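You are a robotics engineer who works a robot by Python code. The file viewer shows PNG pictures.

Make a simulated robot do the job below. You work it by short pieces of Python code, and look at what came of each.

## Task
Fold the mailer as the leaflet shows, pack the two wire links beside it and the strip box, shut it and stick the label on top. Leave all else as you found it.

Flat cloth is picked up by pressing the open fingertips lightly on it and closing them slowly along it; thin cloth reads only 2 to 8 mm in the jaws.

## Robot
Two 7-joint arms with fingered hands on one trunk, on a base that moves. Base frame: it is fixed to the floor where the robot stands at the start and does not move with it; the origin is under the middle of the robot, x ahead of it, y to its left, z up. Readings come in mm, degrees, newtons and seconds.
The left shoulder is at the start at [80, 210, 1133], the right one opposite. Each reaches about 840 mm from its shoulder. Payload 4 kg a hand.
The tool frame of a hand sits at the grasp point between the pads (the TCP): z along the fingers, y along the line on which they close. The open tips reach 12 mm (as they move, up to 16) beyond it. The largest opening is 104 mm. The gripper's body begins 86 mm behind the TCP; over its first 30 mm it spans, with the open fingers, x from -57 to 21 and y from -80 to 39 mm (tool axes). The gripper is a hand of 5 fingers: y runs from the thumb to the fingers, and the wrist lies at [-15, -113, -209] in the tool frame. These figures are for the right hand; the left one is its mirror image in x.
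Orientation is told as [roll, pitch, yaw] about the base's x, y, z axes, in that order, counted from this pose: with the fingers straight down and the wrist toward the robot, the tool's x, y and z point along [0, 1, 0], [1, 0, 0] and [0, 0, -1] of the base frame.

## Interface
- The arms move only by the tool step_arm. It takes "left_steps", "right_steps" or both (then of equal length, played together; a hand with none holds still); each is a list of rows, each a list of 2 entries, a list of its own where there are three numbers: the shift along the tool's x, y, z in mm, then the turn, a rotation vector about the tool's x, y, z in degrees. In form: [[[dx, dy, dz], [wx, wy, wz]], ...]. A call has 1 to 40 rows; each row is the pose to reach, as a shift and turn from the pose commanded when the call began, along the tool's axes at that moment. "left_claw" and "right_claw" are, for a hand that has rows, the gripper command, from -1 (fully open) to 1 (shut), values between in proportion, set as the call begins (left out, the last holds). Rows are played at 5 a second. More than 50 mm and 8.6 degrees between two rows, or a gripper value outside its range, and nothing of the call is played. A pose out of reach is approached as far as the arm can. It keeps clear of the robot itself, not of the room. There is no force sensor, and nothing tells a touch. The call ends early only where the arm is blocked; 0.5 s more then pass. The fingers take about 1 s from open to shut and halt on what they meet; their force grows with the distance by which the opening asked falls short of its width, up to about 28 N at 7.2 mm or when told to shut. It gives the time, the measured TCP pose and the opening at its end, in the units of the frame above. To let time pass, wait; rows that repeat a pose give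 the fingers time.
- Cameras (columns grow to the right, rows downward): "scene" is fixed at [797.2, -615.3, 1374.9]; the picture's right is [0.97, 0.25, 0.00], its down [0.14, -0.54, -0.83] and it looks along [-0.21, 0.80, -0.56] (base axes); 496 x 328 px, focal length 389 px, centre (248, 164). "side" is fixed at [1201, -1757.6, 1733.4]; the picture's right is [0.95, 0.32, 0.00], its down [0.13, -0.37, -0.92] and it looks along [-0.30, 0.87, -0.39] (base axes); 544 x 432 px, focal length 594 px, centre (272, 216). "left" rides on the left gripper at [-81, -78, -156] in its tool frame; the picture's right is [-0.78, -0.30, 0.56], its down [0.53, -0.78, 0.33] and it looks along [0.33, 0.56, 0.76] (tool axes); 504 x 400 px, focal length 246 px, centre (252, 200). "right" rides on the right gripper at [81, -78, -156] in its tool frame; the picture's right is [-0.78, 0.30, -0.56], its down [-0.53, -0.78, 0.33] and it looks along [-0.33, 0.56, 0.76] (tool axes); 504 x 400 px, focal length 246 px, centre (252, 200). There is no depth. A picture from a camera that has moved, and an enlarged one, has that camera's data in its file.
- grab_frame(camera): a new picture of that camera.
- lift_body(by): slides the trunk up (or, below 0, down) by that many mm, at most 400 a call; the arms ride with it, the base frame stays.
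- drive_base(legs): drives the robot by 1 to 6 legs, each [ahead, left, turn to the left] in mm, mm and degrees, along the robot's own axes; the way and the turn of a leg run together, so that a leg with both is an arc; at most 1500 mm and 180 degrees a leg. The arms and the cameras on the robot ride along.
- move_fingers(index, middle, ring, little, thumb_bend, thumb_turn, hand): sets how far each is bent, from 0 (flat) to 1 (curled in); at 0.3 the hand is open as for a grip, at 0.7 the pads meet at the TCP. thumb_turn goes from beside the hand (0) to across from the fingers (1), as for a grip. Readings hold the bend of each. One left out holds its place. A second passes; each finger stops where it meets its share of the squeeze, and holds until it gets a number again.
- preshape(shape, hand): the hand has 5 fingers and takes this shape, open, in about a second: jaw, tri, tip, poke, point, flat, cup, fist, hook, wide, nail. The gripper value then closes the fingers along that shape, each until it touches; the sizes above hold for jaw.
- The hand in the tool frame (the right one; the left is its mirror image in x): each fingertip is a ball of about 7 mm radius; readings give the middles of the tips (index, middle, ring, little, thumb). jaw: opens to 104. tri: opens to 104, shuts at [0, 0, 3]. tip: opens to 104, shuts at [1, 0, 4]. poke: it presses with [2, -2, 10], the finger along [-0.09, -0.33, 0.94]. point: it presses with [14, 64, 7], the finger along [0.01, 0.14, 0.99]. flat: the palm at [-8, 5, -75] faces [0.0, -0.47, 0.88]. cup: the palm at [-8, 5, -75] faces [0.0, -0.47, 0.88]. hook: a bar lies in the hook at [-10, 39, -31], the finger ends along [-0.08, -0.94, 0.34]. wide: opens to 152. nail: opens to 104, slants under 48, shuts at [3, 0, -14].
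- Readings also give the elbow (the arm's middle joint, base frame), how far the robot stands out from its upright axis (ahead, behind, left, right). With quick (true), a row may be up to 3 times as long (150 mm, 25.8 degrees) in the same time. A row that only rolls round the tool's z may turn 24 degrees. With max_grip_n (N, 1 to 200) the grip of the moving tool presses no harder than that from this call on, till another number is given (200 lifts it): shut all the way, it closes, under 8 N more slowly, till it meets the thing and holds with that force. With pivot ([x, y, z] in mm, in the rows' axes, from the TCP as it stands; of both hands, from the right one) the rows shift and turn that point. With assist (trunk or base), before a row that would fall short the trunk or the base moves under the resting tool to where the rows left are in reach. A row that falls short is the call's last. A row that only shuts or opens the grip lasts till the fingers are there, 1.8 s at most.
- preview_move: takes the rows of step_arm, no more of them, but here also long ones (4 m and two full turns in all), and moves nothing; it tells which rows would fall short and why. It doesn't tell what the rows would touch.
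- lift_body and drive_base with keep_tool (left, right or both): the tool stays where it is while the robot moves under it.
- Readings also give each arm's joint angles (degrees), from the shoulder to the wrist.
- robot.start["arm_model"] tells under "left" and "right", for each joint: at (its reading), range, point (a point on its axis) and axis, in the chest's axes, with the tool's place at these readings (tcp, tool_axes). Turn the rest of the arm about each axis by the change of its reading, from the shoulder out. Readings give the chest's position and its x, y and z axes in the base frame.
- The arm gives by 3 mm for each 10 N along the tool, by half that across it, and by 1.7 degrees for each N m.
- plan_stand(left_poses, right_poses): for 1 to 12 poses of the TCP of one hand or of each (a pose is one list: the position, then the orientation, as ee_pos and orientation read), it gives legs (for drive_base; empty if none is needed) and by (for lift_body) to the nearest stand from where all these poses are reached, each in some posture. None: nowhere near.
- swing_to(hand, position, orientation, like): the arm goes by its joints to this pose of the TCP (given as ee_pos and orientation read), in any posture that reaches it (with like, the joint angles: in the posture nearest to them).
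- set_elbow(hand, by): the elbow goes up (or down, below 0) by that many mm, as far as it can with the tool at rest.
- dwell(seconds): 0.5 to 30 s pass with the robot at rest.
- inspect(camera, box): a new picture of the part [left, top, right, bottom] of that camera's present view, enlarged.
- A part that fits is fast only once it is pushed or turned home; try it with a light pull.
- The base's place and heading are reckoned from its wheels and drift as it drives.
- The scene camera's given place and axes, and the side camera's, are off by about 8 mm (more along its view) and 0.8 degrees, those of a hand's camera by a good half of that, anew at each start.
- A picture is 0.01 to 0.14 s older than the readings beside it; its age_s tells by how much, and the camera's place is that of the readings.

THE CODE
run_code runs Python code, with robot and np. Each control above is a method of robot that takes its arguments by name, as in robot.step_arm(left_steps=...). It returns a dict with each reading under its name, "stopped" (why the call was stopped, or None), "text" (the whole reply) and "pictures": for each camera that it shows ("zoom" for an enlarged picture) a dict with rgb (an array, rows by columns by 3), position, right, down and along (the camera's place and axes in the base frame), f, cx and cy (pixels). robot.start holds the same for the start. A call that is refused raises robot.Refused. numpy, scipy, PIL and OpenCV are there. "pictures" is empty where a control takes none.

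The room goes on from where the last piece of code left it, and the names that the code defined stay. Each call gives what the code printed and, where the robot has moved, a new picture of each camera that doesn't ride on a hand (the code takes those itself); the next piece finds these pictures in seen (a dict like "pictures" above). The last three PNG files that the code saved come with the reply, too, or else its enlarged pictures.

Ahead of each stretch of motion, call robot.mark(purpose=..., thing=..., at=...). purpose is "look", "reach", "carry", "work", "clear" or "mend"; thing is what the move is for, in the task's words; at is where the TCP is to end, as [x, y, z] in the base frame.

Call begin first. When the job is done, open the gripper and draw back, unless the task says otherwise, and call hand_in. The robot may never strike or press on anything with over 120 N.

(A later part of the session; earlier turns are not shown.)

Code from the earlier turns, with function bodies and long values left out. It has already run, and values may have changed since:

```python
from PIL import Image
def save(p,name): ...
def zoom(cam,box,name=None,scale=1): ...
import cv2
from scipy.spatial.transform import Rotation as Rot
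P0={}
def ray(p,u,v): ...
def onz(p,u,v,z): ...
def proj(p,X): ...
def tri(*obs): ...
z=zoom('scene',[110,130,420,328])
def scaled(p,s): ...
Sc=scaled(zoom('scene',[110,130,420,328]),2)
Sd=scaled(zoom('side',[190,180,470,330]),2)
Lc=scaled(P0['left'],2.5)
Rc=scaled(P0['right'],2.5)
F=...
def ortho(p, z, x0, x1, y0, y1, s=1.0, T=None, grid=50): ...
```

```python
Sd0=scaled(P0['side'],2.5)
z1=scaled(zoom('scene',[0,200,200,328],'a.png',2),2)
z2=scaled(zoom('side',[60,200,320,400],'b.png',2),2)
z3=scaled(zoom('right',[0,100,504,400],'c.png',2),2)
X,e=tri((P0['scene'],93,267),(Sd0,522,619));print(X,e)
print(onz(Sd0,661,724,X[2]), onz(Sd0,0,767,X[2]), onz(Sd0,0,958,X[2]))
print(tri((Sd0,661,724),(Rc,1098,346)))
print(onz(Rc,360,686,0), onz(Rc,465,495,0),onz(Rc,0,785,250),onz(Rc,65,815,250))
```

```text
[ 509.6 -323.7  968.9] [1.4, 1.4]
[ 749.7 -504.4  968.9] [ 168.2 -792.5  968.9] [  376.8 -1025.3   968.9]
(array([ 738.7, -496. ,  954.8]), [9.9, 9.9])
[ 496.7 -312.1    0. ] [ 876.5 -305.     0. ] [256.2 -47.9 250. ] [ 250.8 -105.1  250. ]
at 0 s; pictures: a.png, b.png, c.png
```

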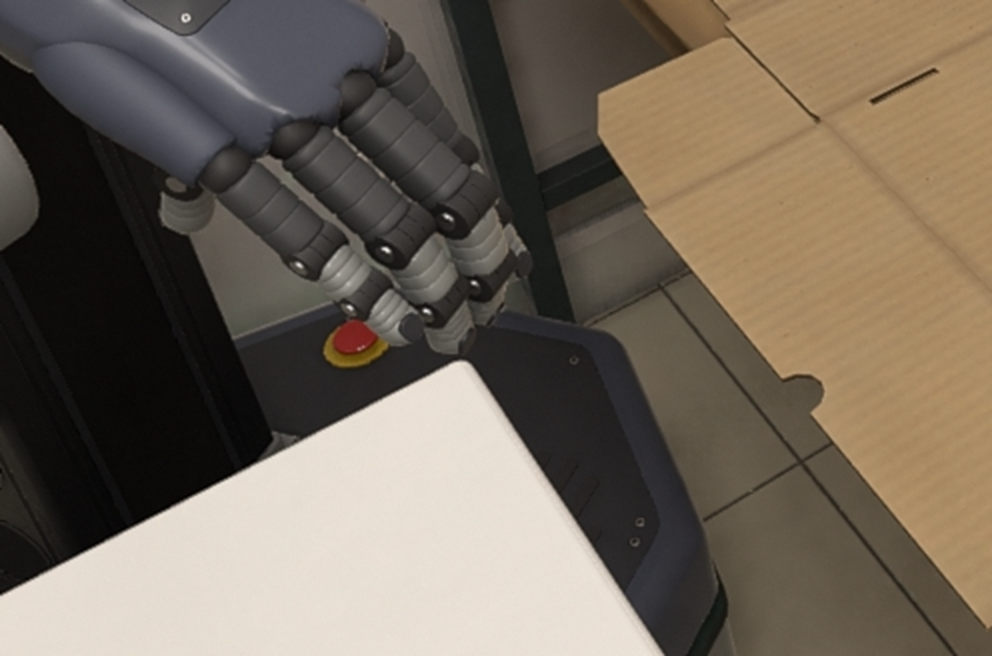

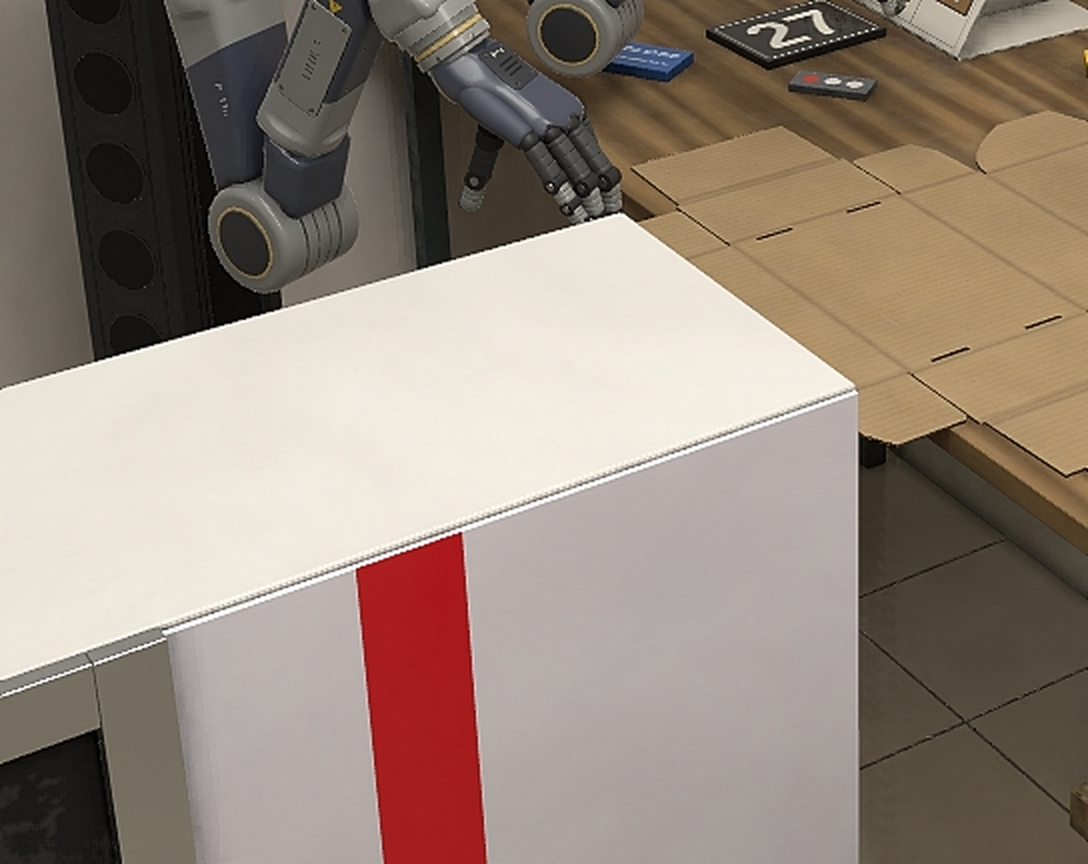

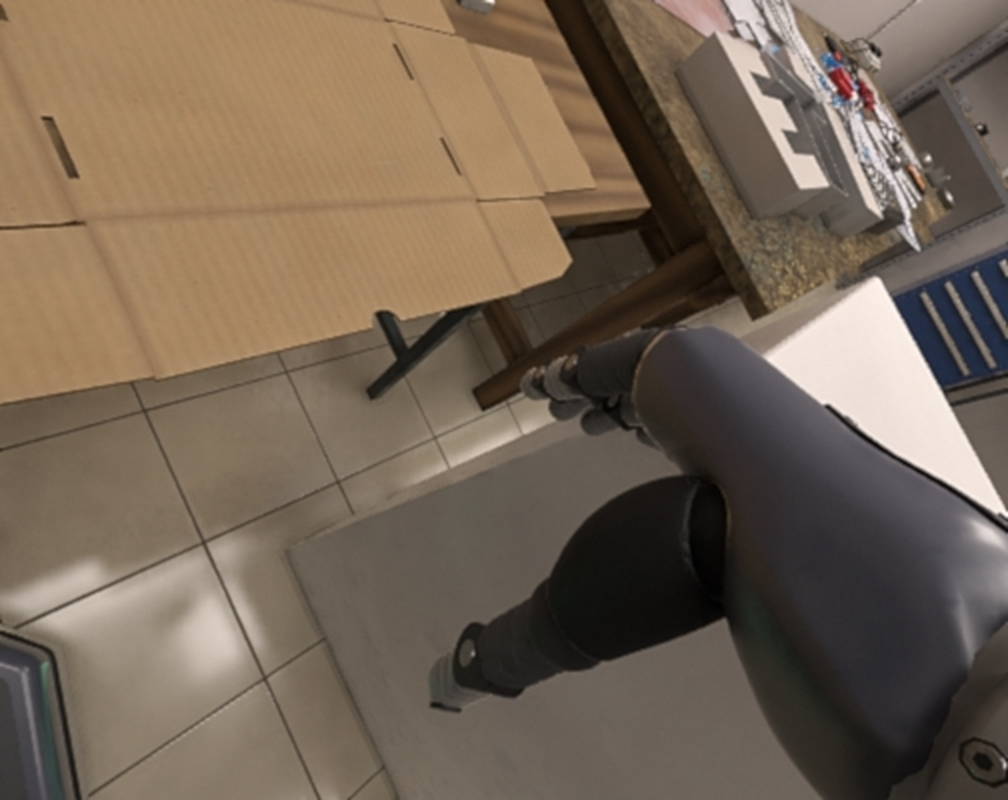

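```python
def mosaic(cam,box,nx,ny,name=None):
    # high-zoom stitched picture; returns camera dict
    W,H=P0[cam]['rgb'].shape[1],P0[cam]['rgb'].shape[0]
    l,t,r,b=box
    w=(r-l)/nx; h=w*H/W
    rows=[];first=None
    for j in range(ny):
        row=[]
        for i in range(nx):
            z=robot.inspect(camera=cam,box=[l+i*w,t+j*h,l+(i+1)*w,t+(j+1)*h])['pictures']['zoom']
            if first is None: first=dict(z)
            row.append(z['rgb'])
        rows.append(np.hstack(row))
    first['rgb']=np.vstack(rows)
    if name: Image.fromarray(first['rgb']).save(name)
    return first
m1=mosaic('scene',[40,70,340,0],3,2,'a.png')
m2=mosaic('scene',[196,130,496,0],3,3,'b.png')
m3=mosaic('side',[170,170,490,0],3,2,'c.png')
```

```text
Traceback (most recent call last):
  File "code10", line 19, in <module>
    m2=mosaic('scene',[196,130,496,0],3,3,'b.png')
  File "code10", line 11, in mosaic
    z=robot.inspect(camera=cam,box=[l+i*w,t+j*h,l+(i+1)*w,t+(j+1)*h])['pictures']['zoom']
      ~~~~~~~~~~~~~^^^^^^^^^^^^^^^^^^^^^^^^^^^^^^^^^^^^^^^^^^^^^^^^^^
Refused: 328.38709677419354 is not a number from 0 to 328
at 0 s; pictures: a.png
```

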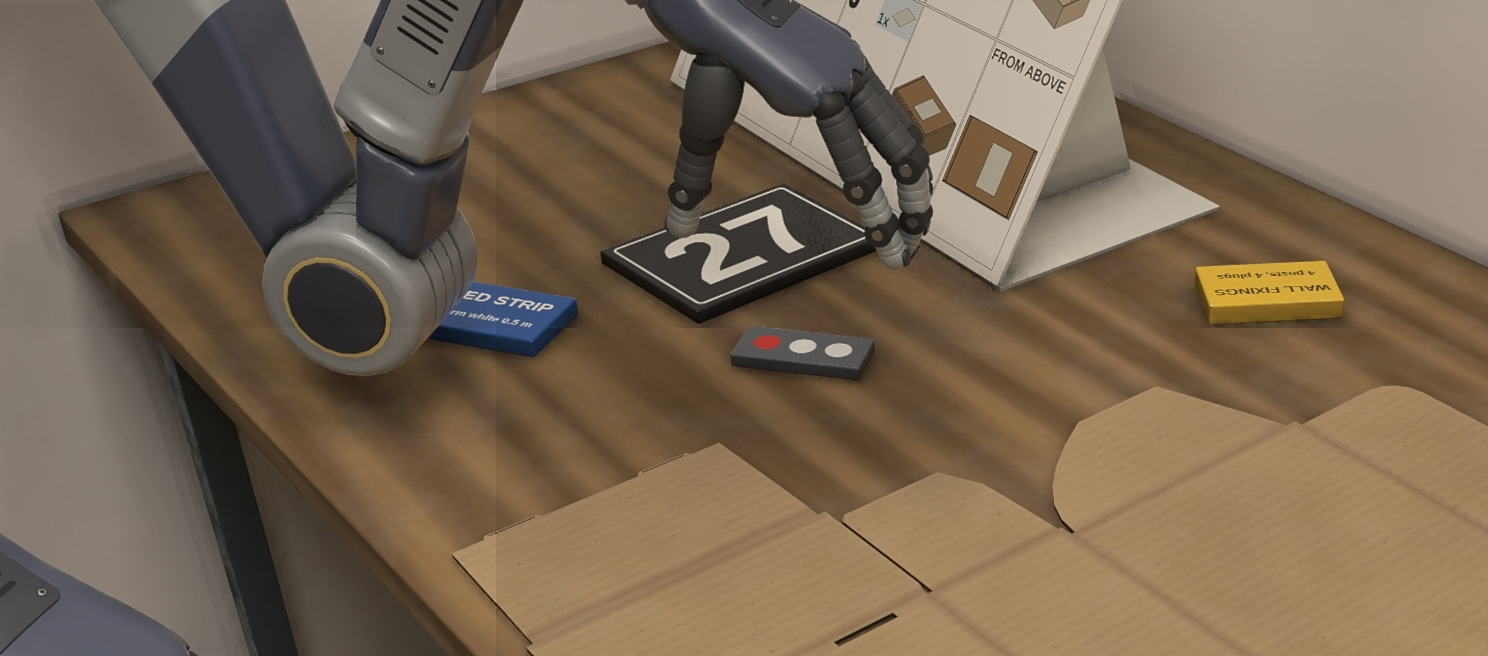

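```python
m2=mosaic('scene',[196,129,496,0],3,3,'b.png')
m3=mosaic('side',[170,170,490,0],3,2,'c.png')
m4=mosaic('scene',[106,129,406,0],3,3,'a.png')
```

```text
at 0 s; pictures: b.png, c.png, a.png
```

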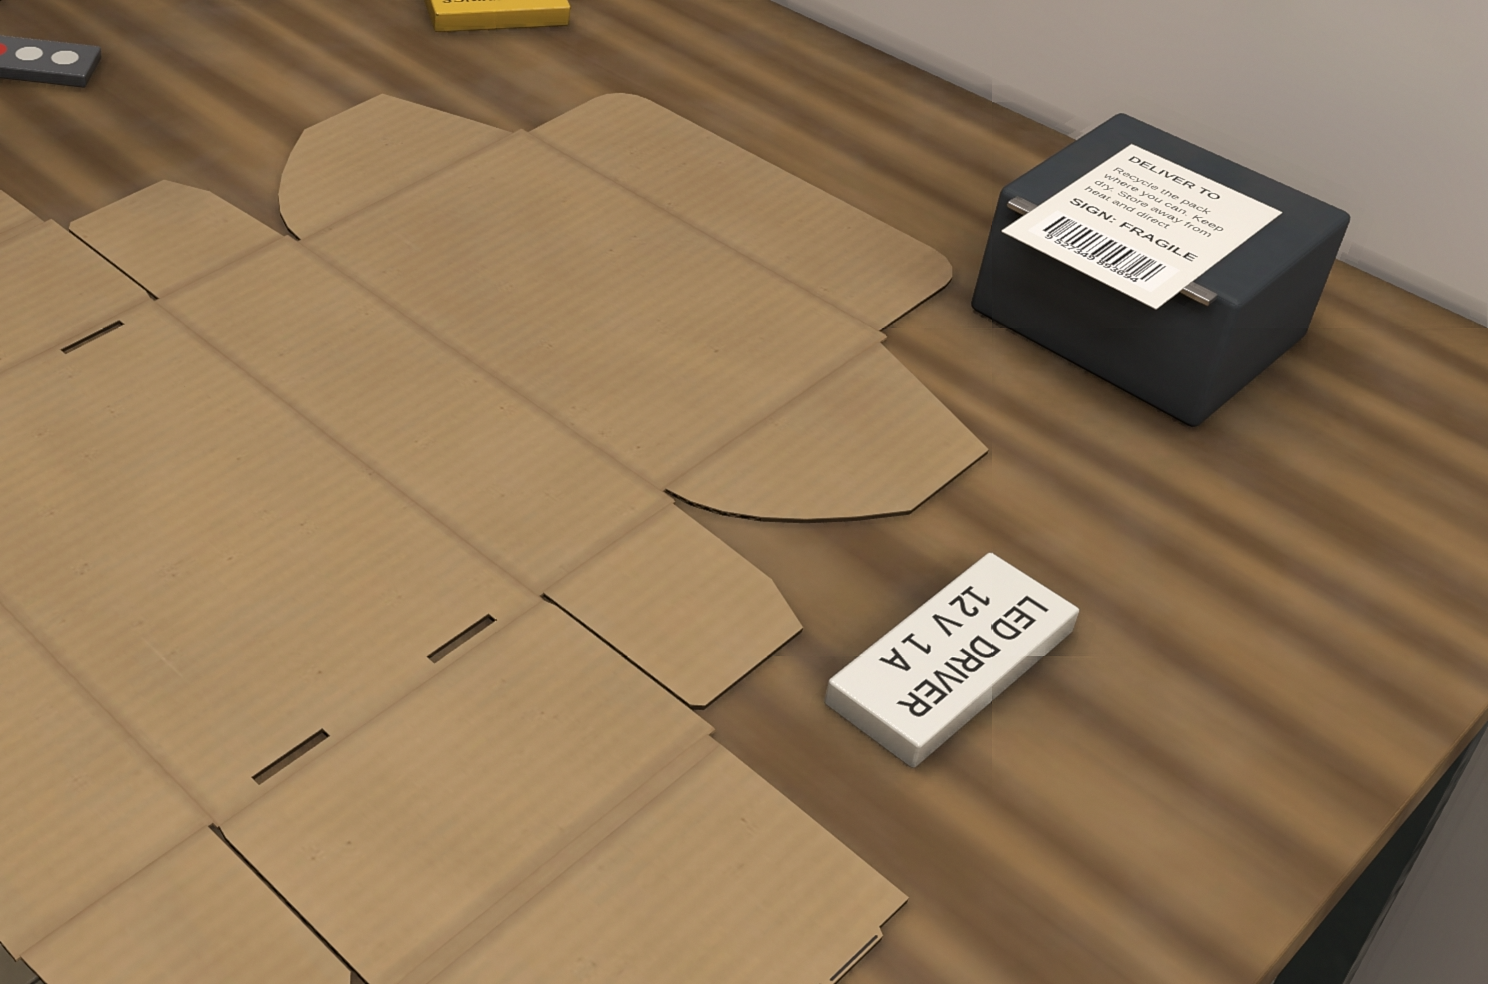

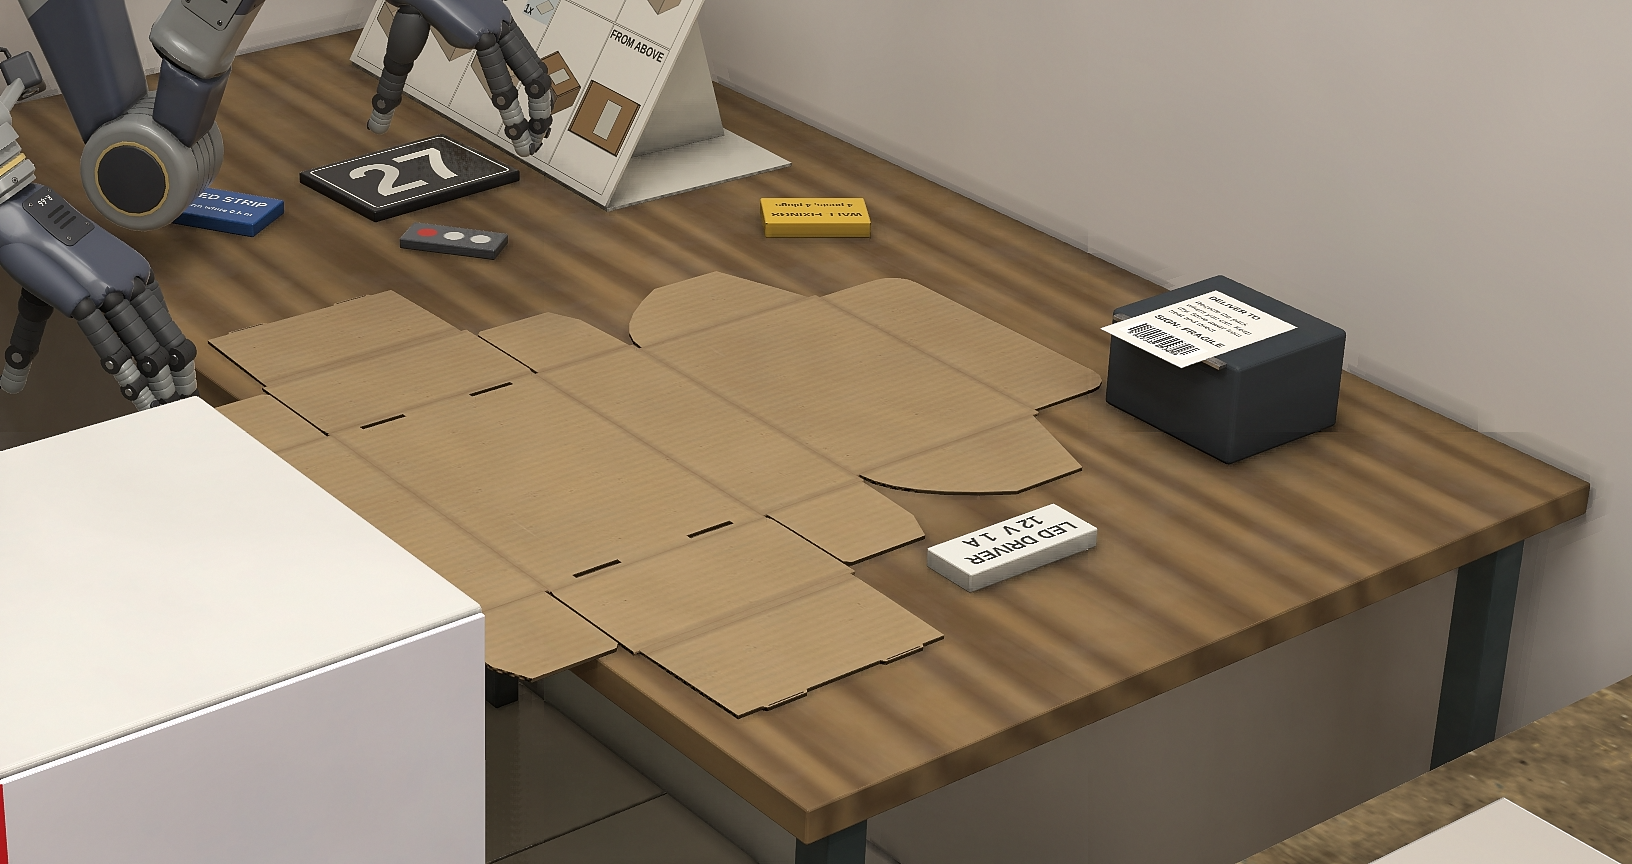

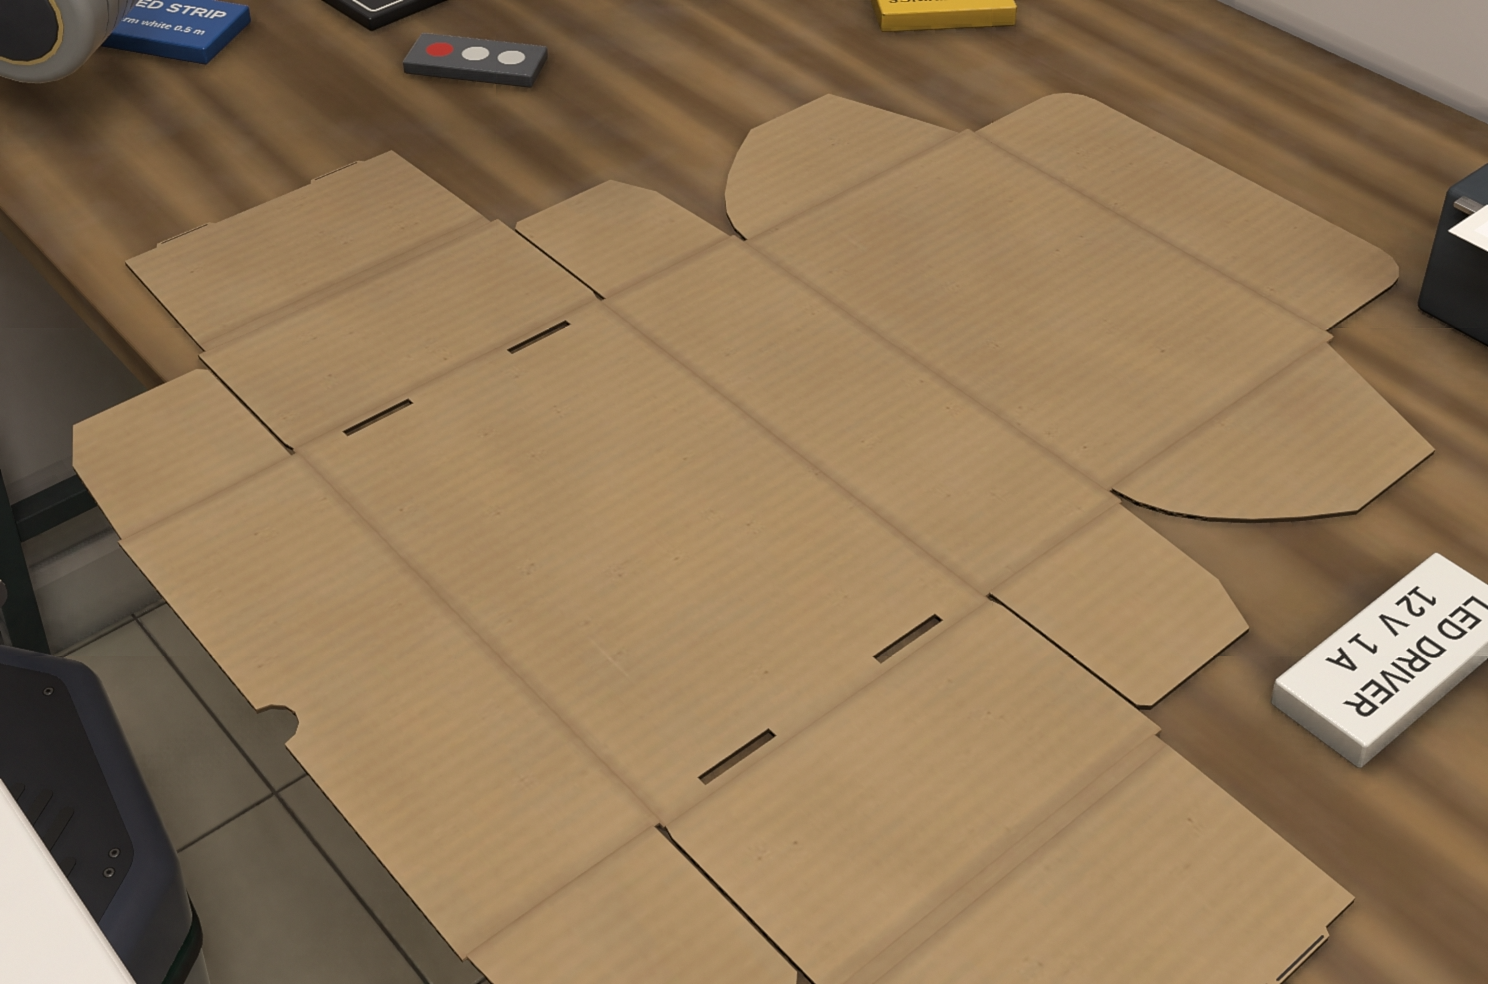

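```python
mL=mosaic('left',[168,0,504,0],3,4,'a.png')
mR=mosaic('right',[0,0,336,0],3,3,'b.png')
print(mL['rgb'].shape,mR['rgb'].shape)
```

```text
(1600, 1512, 3) (1200, 1512, 3)
at 0 s; pictures: a.png, b.png
```

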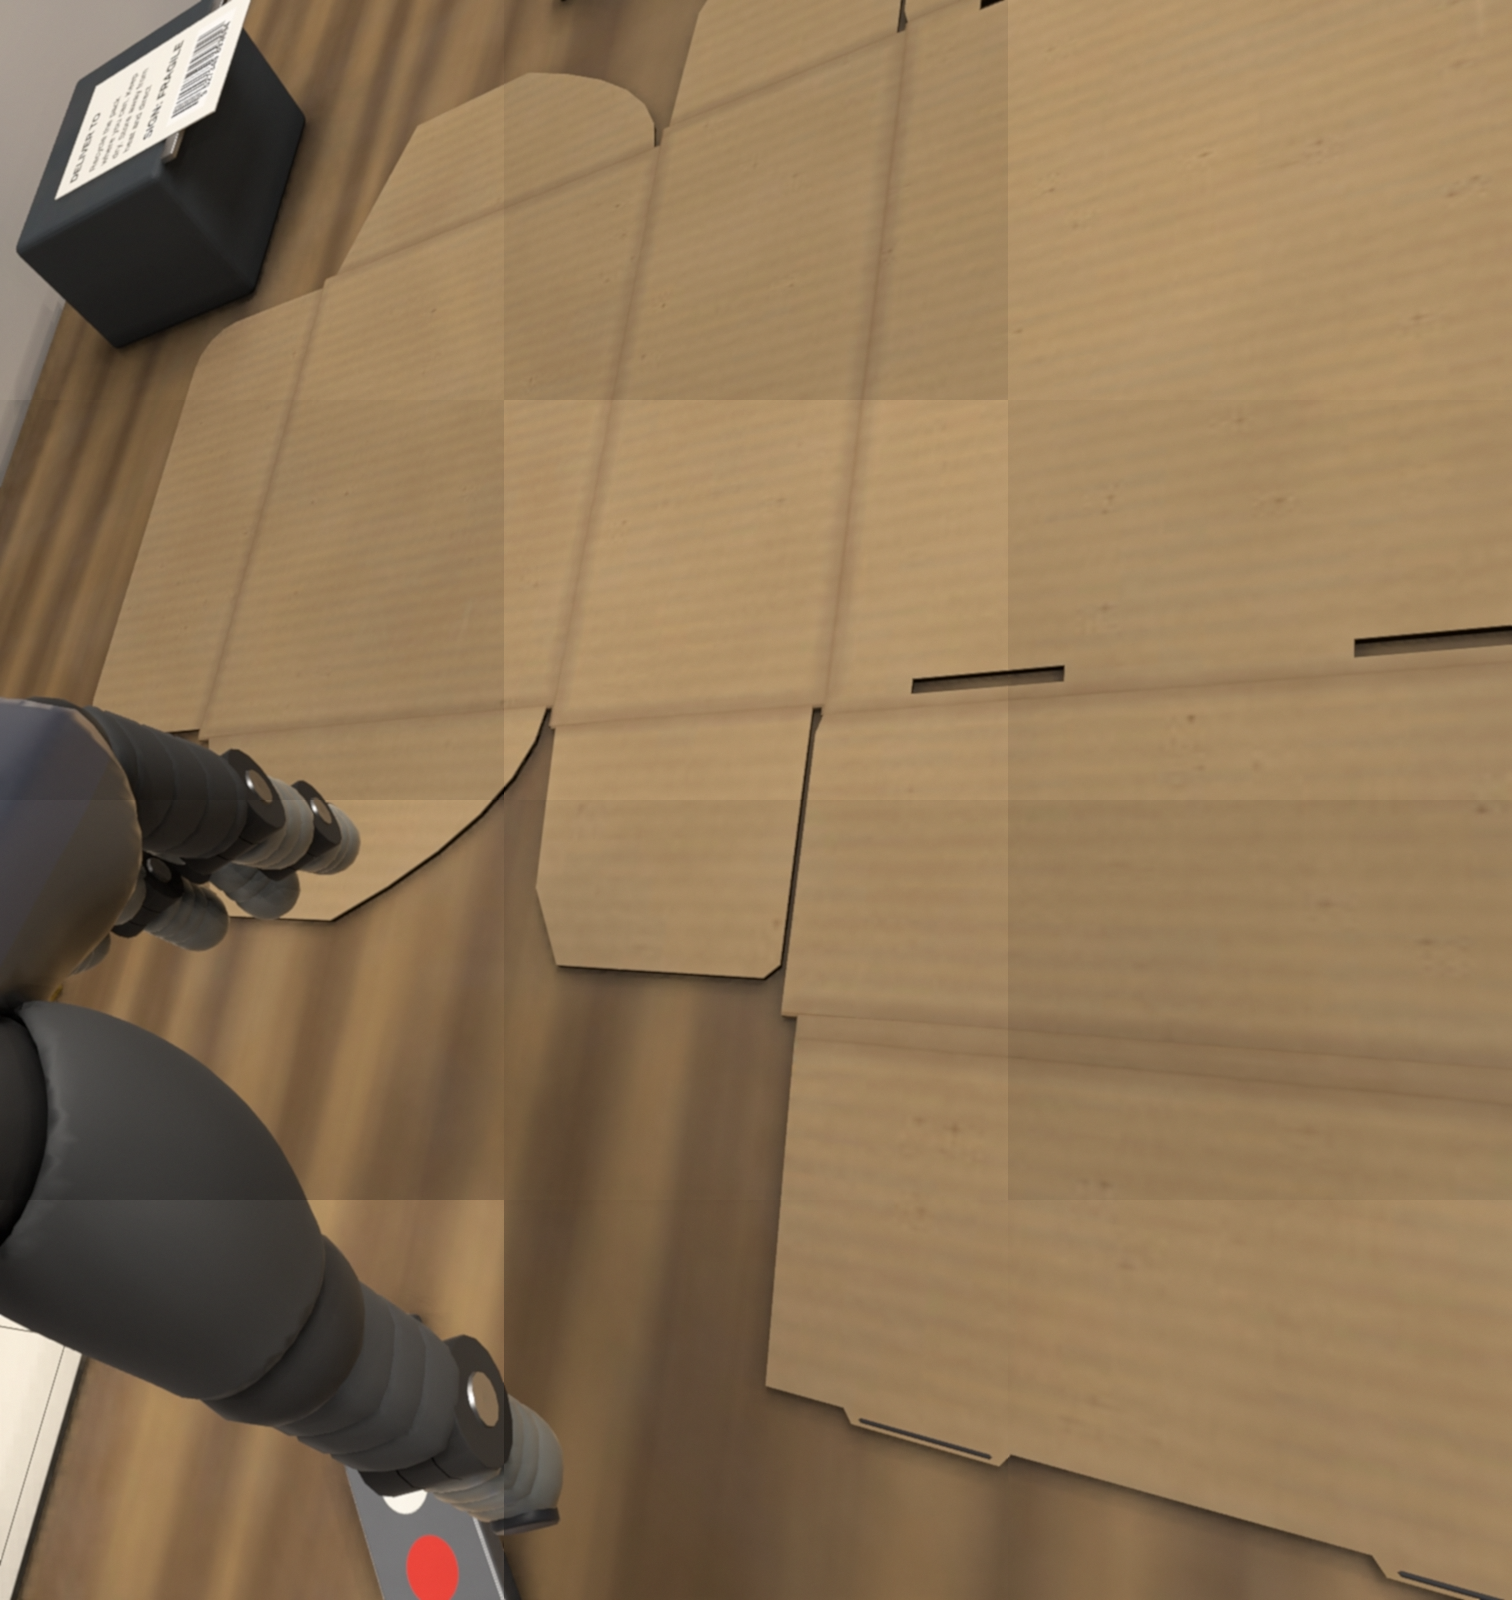

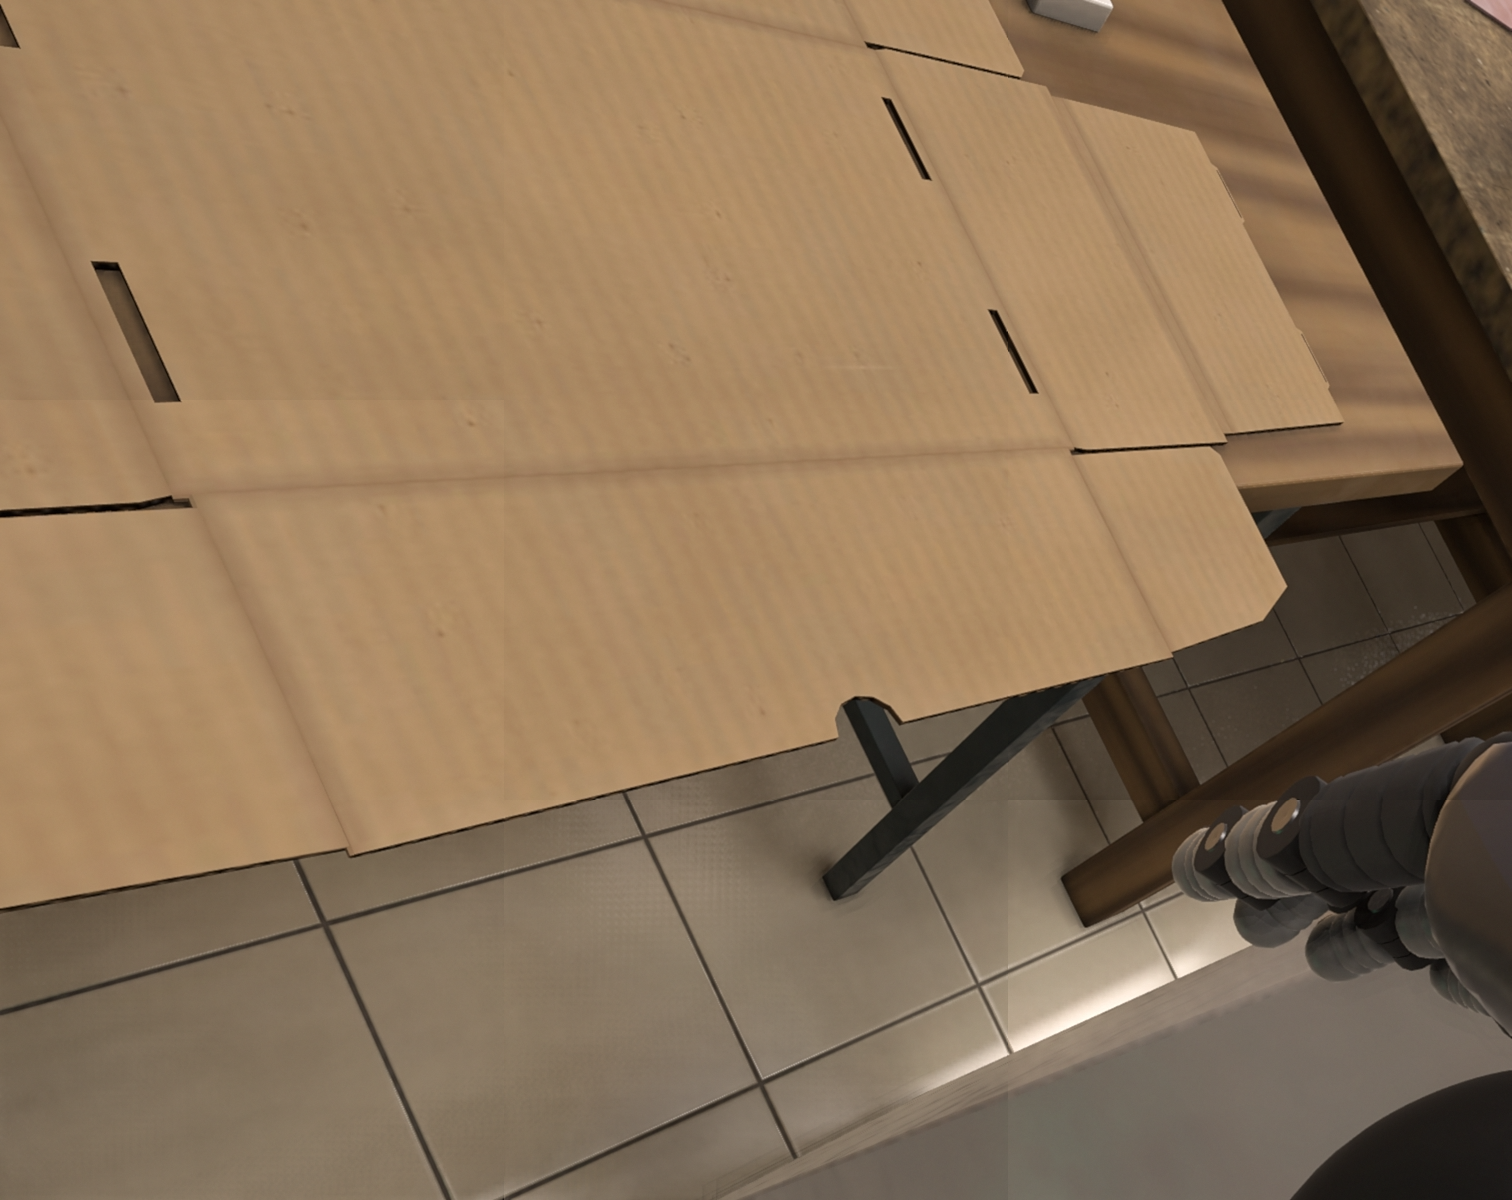

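```python
R0=np.array([[0,1,0],[1,0,0],[0,0,-1.]]).T
def rpy2R(o): return Rot.from_euler('xyz',o,degrees=True).as_matrix()@R0
def R2rpy(R): return Rot.from_matrix(R@R0.T).as_euler('xyz',degrees=True)
def tips_world(st,h):
    return np.array(st[h+'_ee_pos'])+np.array(st[h+'_fingertips'])@rpy2R(st[h+'_orientation']).T
def draw_balls(p,Xs,r=7,im=None,col=(0,255,0)):
    im=p['rgb'].copy() if im is None else im
    for X in Xs:
        u=proj(p,X); d=(np.array(X)-p['position'])@np.array(p['along'])
        cv2.circle(im,(int(u[0]*16),int(u[1]*16)),int(16*r*p['f']/d),col,1,cv2.LINE_AA,4)
    return im
st=robot.start
zs=[zoom('left',[180,150,270,230]),zoom('left',[240,285,330,365]),zoom('right',[245,160,335,240]),zoom('right',[190,300,280,380])]
ims=[draw_balls(z,tips_world(st,h)) for z,h in zip(zs,['left','left','right','right'])]
Image.fromarray(np.vstack([np.hstack(ims[:2]),np.hstack(ims[2:])])).save('a.png')
zt=[zoom('scene',[165,80,240,130]),zoom('scene',[30,220,115,276]),zoom('side',[235,165,295,213]),zoom('side',[160,212,220,260])]
ims=[draw_balls(z,tips_world(st,h)) for z,h in zip(zt,['left','right','left','right'])]
Image.fromarray(np.hstack(ims[:2])).resize((1488,492),Image.LANCZOS).save('b.png')
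Image.fromarray(np.hstack(ims[2:])).resize((1632,648),Image.LANCZOS).save('c.png')
```

```text
at 0 s; pictures: a.png, b.png, c.png
```

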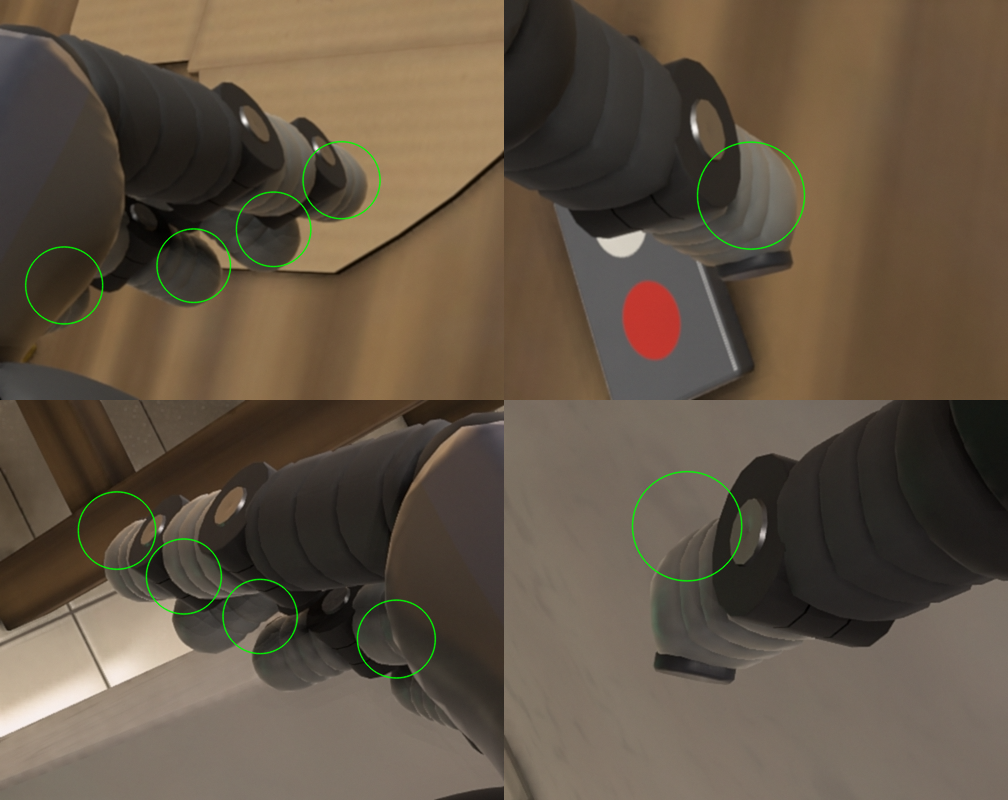

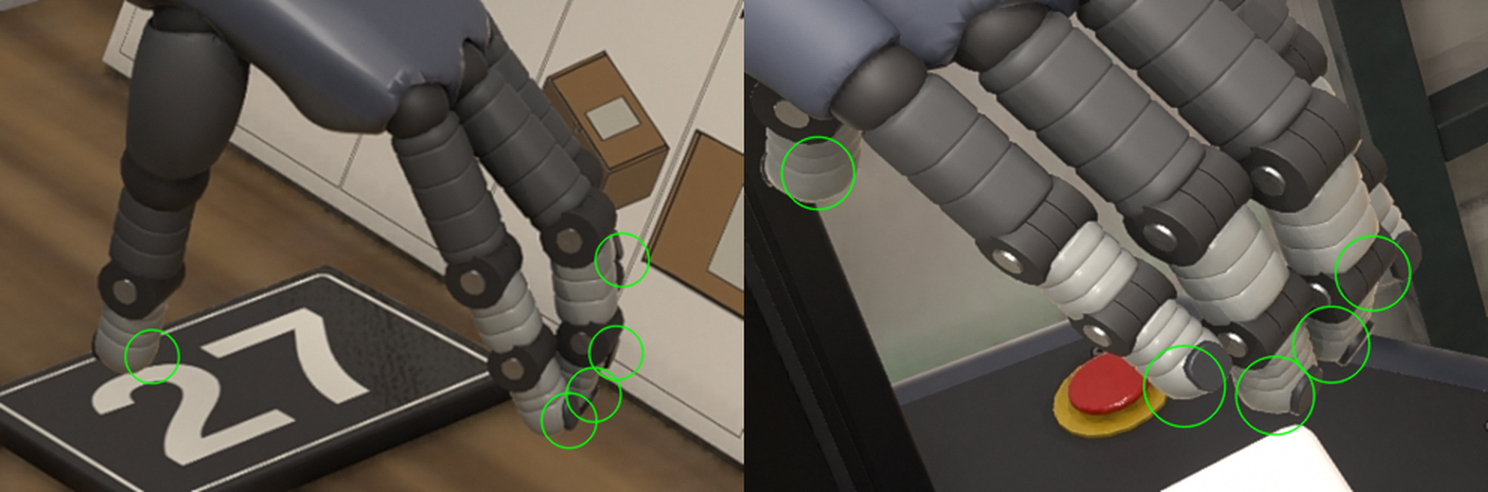

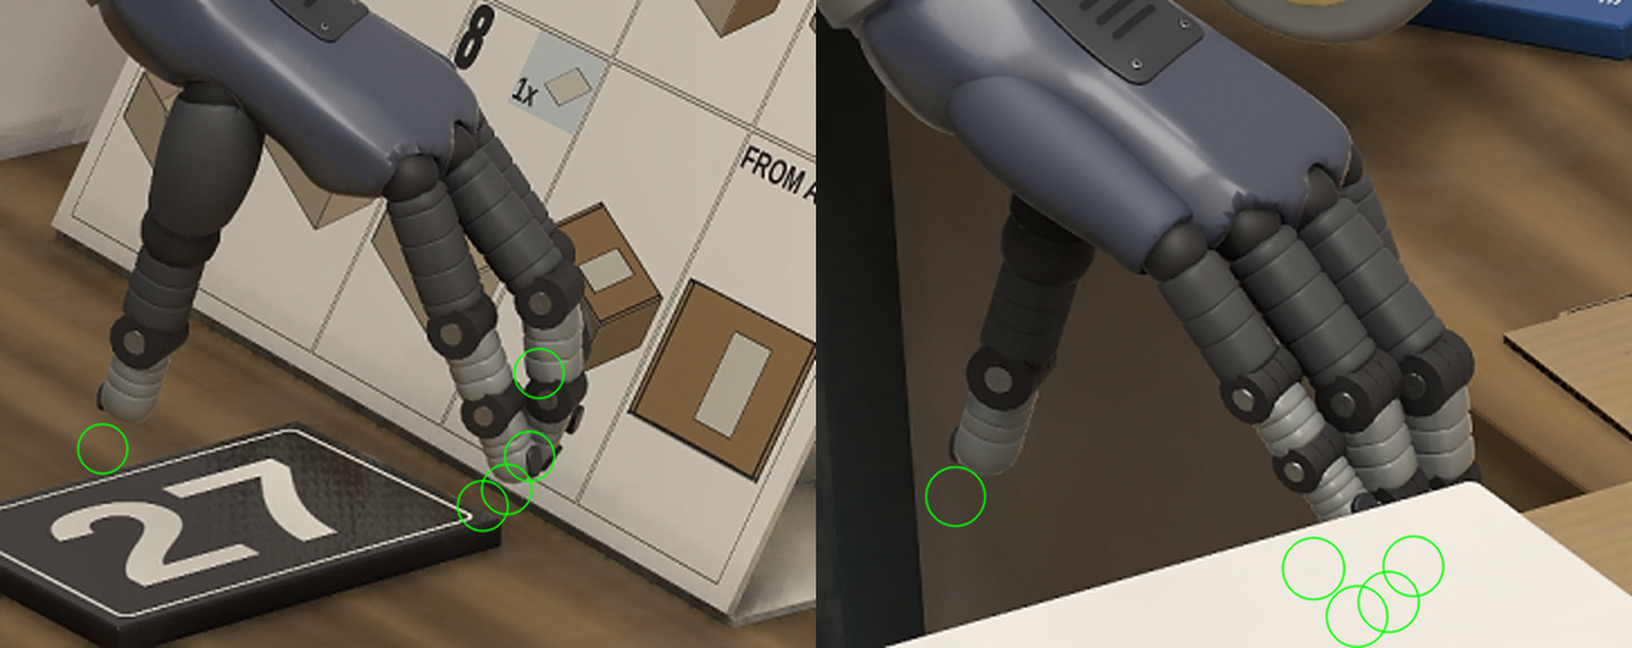

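```python
from scipy.optimize import least_squares
def corr(p,c):
    # c: rotation vector (deg) and shift (mm), in the camera's own axes
    M=np.array([p['right'],p['down'],p['along']],float).T
    U,_,Vt=np.linalg.svd(M); M=U@Vt
    M2=M@Rot.from_rotvec(np.radians(c[:3])).as_matrix()
    q=dict(p); q['right'],q['down'],q['along']=M2.T; q['position']=np.array(p['position'])+M@c[3:6]; return q
CAM=['scene','side','left','right']
im={'4':(m4,0),'2':(m2,0),'3':(m3,1),'L':(mL,2),'R':(mR,3)}
pts={'LB_f':{'4':(510.5,351),'L':(1064,673),'3':(471,394)},'LB_b':{'4':(567.5,322.5),'L':(912.5,686),'3':(511,384)},
'LF_f':{'4':(345.5,433),'R':(168,402),'3':(361,427)},'LF_b':{'4':(410,401),'L':(1355,648),'R':(105,262),'3':(404,416)},
'RB_f':{'4':(876.5,660),'R':(927,180),'3':(689,536)},'RB_b':{'4':(939,617),'R':(886,98),'3':(731,523)},
'RF_f':{'4':(701,781),'R':(1034,393),'3':(575,576)},'RF_b':{'4':(772.5,732),'R':(993,310),'3':(619,562)},
'Lin_b':{'4':(392,151),'L':(766,1386),'3':(391,290)},'Lin_f':{'4':(125,263),'3':(208,342)},
'Rin_b':{'4':(1354,898),'R':(1196,132),'3':(943,636)},'Rin_f':{'R':(1342,422),'3':(738,715)},
'FW_l':{'4':(119,542),'R':(349,855)},'FW_r':{'4':(463,958),'R':(1173,656)},
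'RW_far':{'4':(1434,450),'L':(417,126),'3':(1081,467)},'RW_near':{'4':(1358,510),'L':(528,73),'3':(1020,490)},
'LW_near':{'4':(751,129),'L':(331,919),'3':(656,288)},'LW_far':{'4':(829,94),'3':(716,271)},
'LEar':{'4':(610,180),'L':(557,965),'3':(547,312)}}
free={'lab_fl':{'2':(1002,231),'3':(1101,328),'L':(210,113)},'lab_fr':{'2':(1157,308),'3':(1183,367)},'lab_br':{'2':(1282,212),'3':(1297,327)},'lab_bl':{'2':(1131,144),'3':(1216,290),'L':(55,199)}}
tl,tr=tips_world(st,'left'),tips_world(st,'right')
known=[(zs[0],2,tl[0],330,185),(zs[0],2,tl[1],263,233),(zs[0],2,tl[2],184,270),(zs[1],2,tl[4],240,203),
(zs[2],3,tr[0],142,163),(zs[2],3,tr[1],209,216),(zs[2],3,tr[2],289,253),(zs[3],3,tr[4],201,205),
(zt[0],0,tl[4],126/1.5,342/1.5),(zt[0],0,tl[0],542/1.5,407/1.5),(zt[1],0,tr[4],60/1.5,170/1.5),(zt[1],0,tr[3],440/1.5,366/1.5),(zt[1],0,tr[2],535/1.5,380/1.5),(zt[1],0,tr[1],593/1.5,330/1.5),
(zt[2],1,tl[4],129/1.5,395/1.5),(zt[2],1,tl[0],516/1.5,459/1.5),(zt[3],1,tr[4],170/1.5,443/1.5)]
names=list(pts);fn=list(free)
x0=[np.zeros(24),[791]]
for k in names: x0.append(tri(*[(im[i][0],*uv) for i,uv in pts[k].items()])[0][:2])
for k in fn: x0.append(tri(*[(im[i][0],*uv) for i,uv in free[k].items()])[0])
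x0=np.concatenate(x0)
def res(x,verbose=False):
    C=x[:24].reshape(4,6);z=x[24];XY=x[25:25+2*len(names)].reshape(-1,2);FX=x[25+2*len(names):].reshape(-1,3)
    cams={i:corr(p,C[c]) for i,(p,c) in im.items()}
    r=[]
    for k,xy in zip(names,XY):
        for i,uv in pts[k].items(): r+=list((proj(cams[i],[*xy,z])-uv)/1.2)
    for k,X in zip(fn,FX):
        for i,uv in free[k].items(): r+=list((proj(cams[i],X)-uv)/1.2)
    for p,c,X,u,v in known:
        q=corr(p,C[c]);d=(X-q['position'])@q['along']
        r+=list((proj(q,X)-[u,v])*d/q['f']/1.0)
    for c in range(4):
        s=1 if c<2 else 0.55
        r+=list(C[c,:3]/(0.6*s))+list(C[c,3:]/(np.array([6,6,10])*s))
    return np.array(r)
s=least_squares(res,x0,loss='soft_l1');x=s.x
print(np.round(x[:24].reshape(4,6),2).tolist(),x[24]);print(np.sqrt(np.mean(s.fun**2)),np.abs(s.fun).max())
CC=dict(zip(CAM,x[:24].reshape(4,6)));ZT=x[24]
XY=dict(zip(names,x[25:25+2*len(names)].reshape(-1,2)));FX=dict(zip(fn,x[25+2*len(names):].reshape(-1,3)))
cen=np.mean([XY[k] for k in names[:8]],0)
eb=np.mean([XY[k] for k in names[:4]],0)-np.mean([XY[k] for k in names[4:8]],0);eb/=np.linalg.norm(eb);ea=np.array([eb[1],-eb[0]])
print(cen,np.degrees(np.arctan2(ea[1],ea[0])))
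TB=(np.array([ea,eb]).T,cen)
for k in names: print(k,(XY[k]-cen)@TB[0])
for k in fn: print(k,(FX[k][:2]-cen)@TB[0],FX[k][2])
J=s.jac;cov=np.linalg.inv(J.T@J);print('sd z',np.sqrt(cov[24,24]),np.sqrt(np.diag(cov)[25:29]))
Image.fromarray(ortho(corr(m4,CC['scene']),ZT,-200,440,-330,330,1.8,TB,20)).save('a.png')
Image.fromarray(ortho(corr(P0['scene'],CC['scene']),ZT-3,-400,650,-520,1000,1,TB,50)).save('b.png')
```

```text
[[-0.21, 0.53, 0.28, -2.8, 0.45, -6.94], [-0.39, -0.09, -0.18, -3.87, -1.7, -2.65], [-0.06, 0.25, 0.33, 1.03, -1.18, -0.07], [0.06, 0.19, -0.81, -5.19, -6.46, 5.59]] 782.7145513185463
0.6005942592026041 2.468037335591537
[618.6 -39.6] 54.04179649981599
LB_f [ 28.2 126.3]
LB_b [ 63.4 126.3]
LF_f [-63.6 126.5]
LF_b [-27.9 126.4]
RB_f [  28.  -126.3]
RB_b [  63.6 -126.4]
RF_f [ -63.5 -126.2]
RF_b [ -28.1 -126.5]
Lin_b [ 80.7 312.8]
Lin_f [-81.3 311.4]
Rin_b [  80.3 -313.4]
Rin_f [ -80.2 -311.5]
FW_l [-174.4  130.3]
FW_r [-173.9 -129.8]
RW_far [ 308.  -200.9]
RW_near [ 248.4 -201.4]
LW_near [248.  199.4]
LW_far [307.8 198.6]
LEar [155.8 211.3]
lab_fl [ 363.5 -155.9] 854.9016172791012
lab_fr [ 363.6 -232.1] 854.9539989476415
lab_br [ 474.4 -233.2] 856.1619052743506
lab_bl [ 475.4 -157.1] 855.402230929913
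sd z 0.6446154776527685 [0.6 0.8 0.6 0.8]
at 0 s; pictures: a.png, b.png
```

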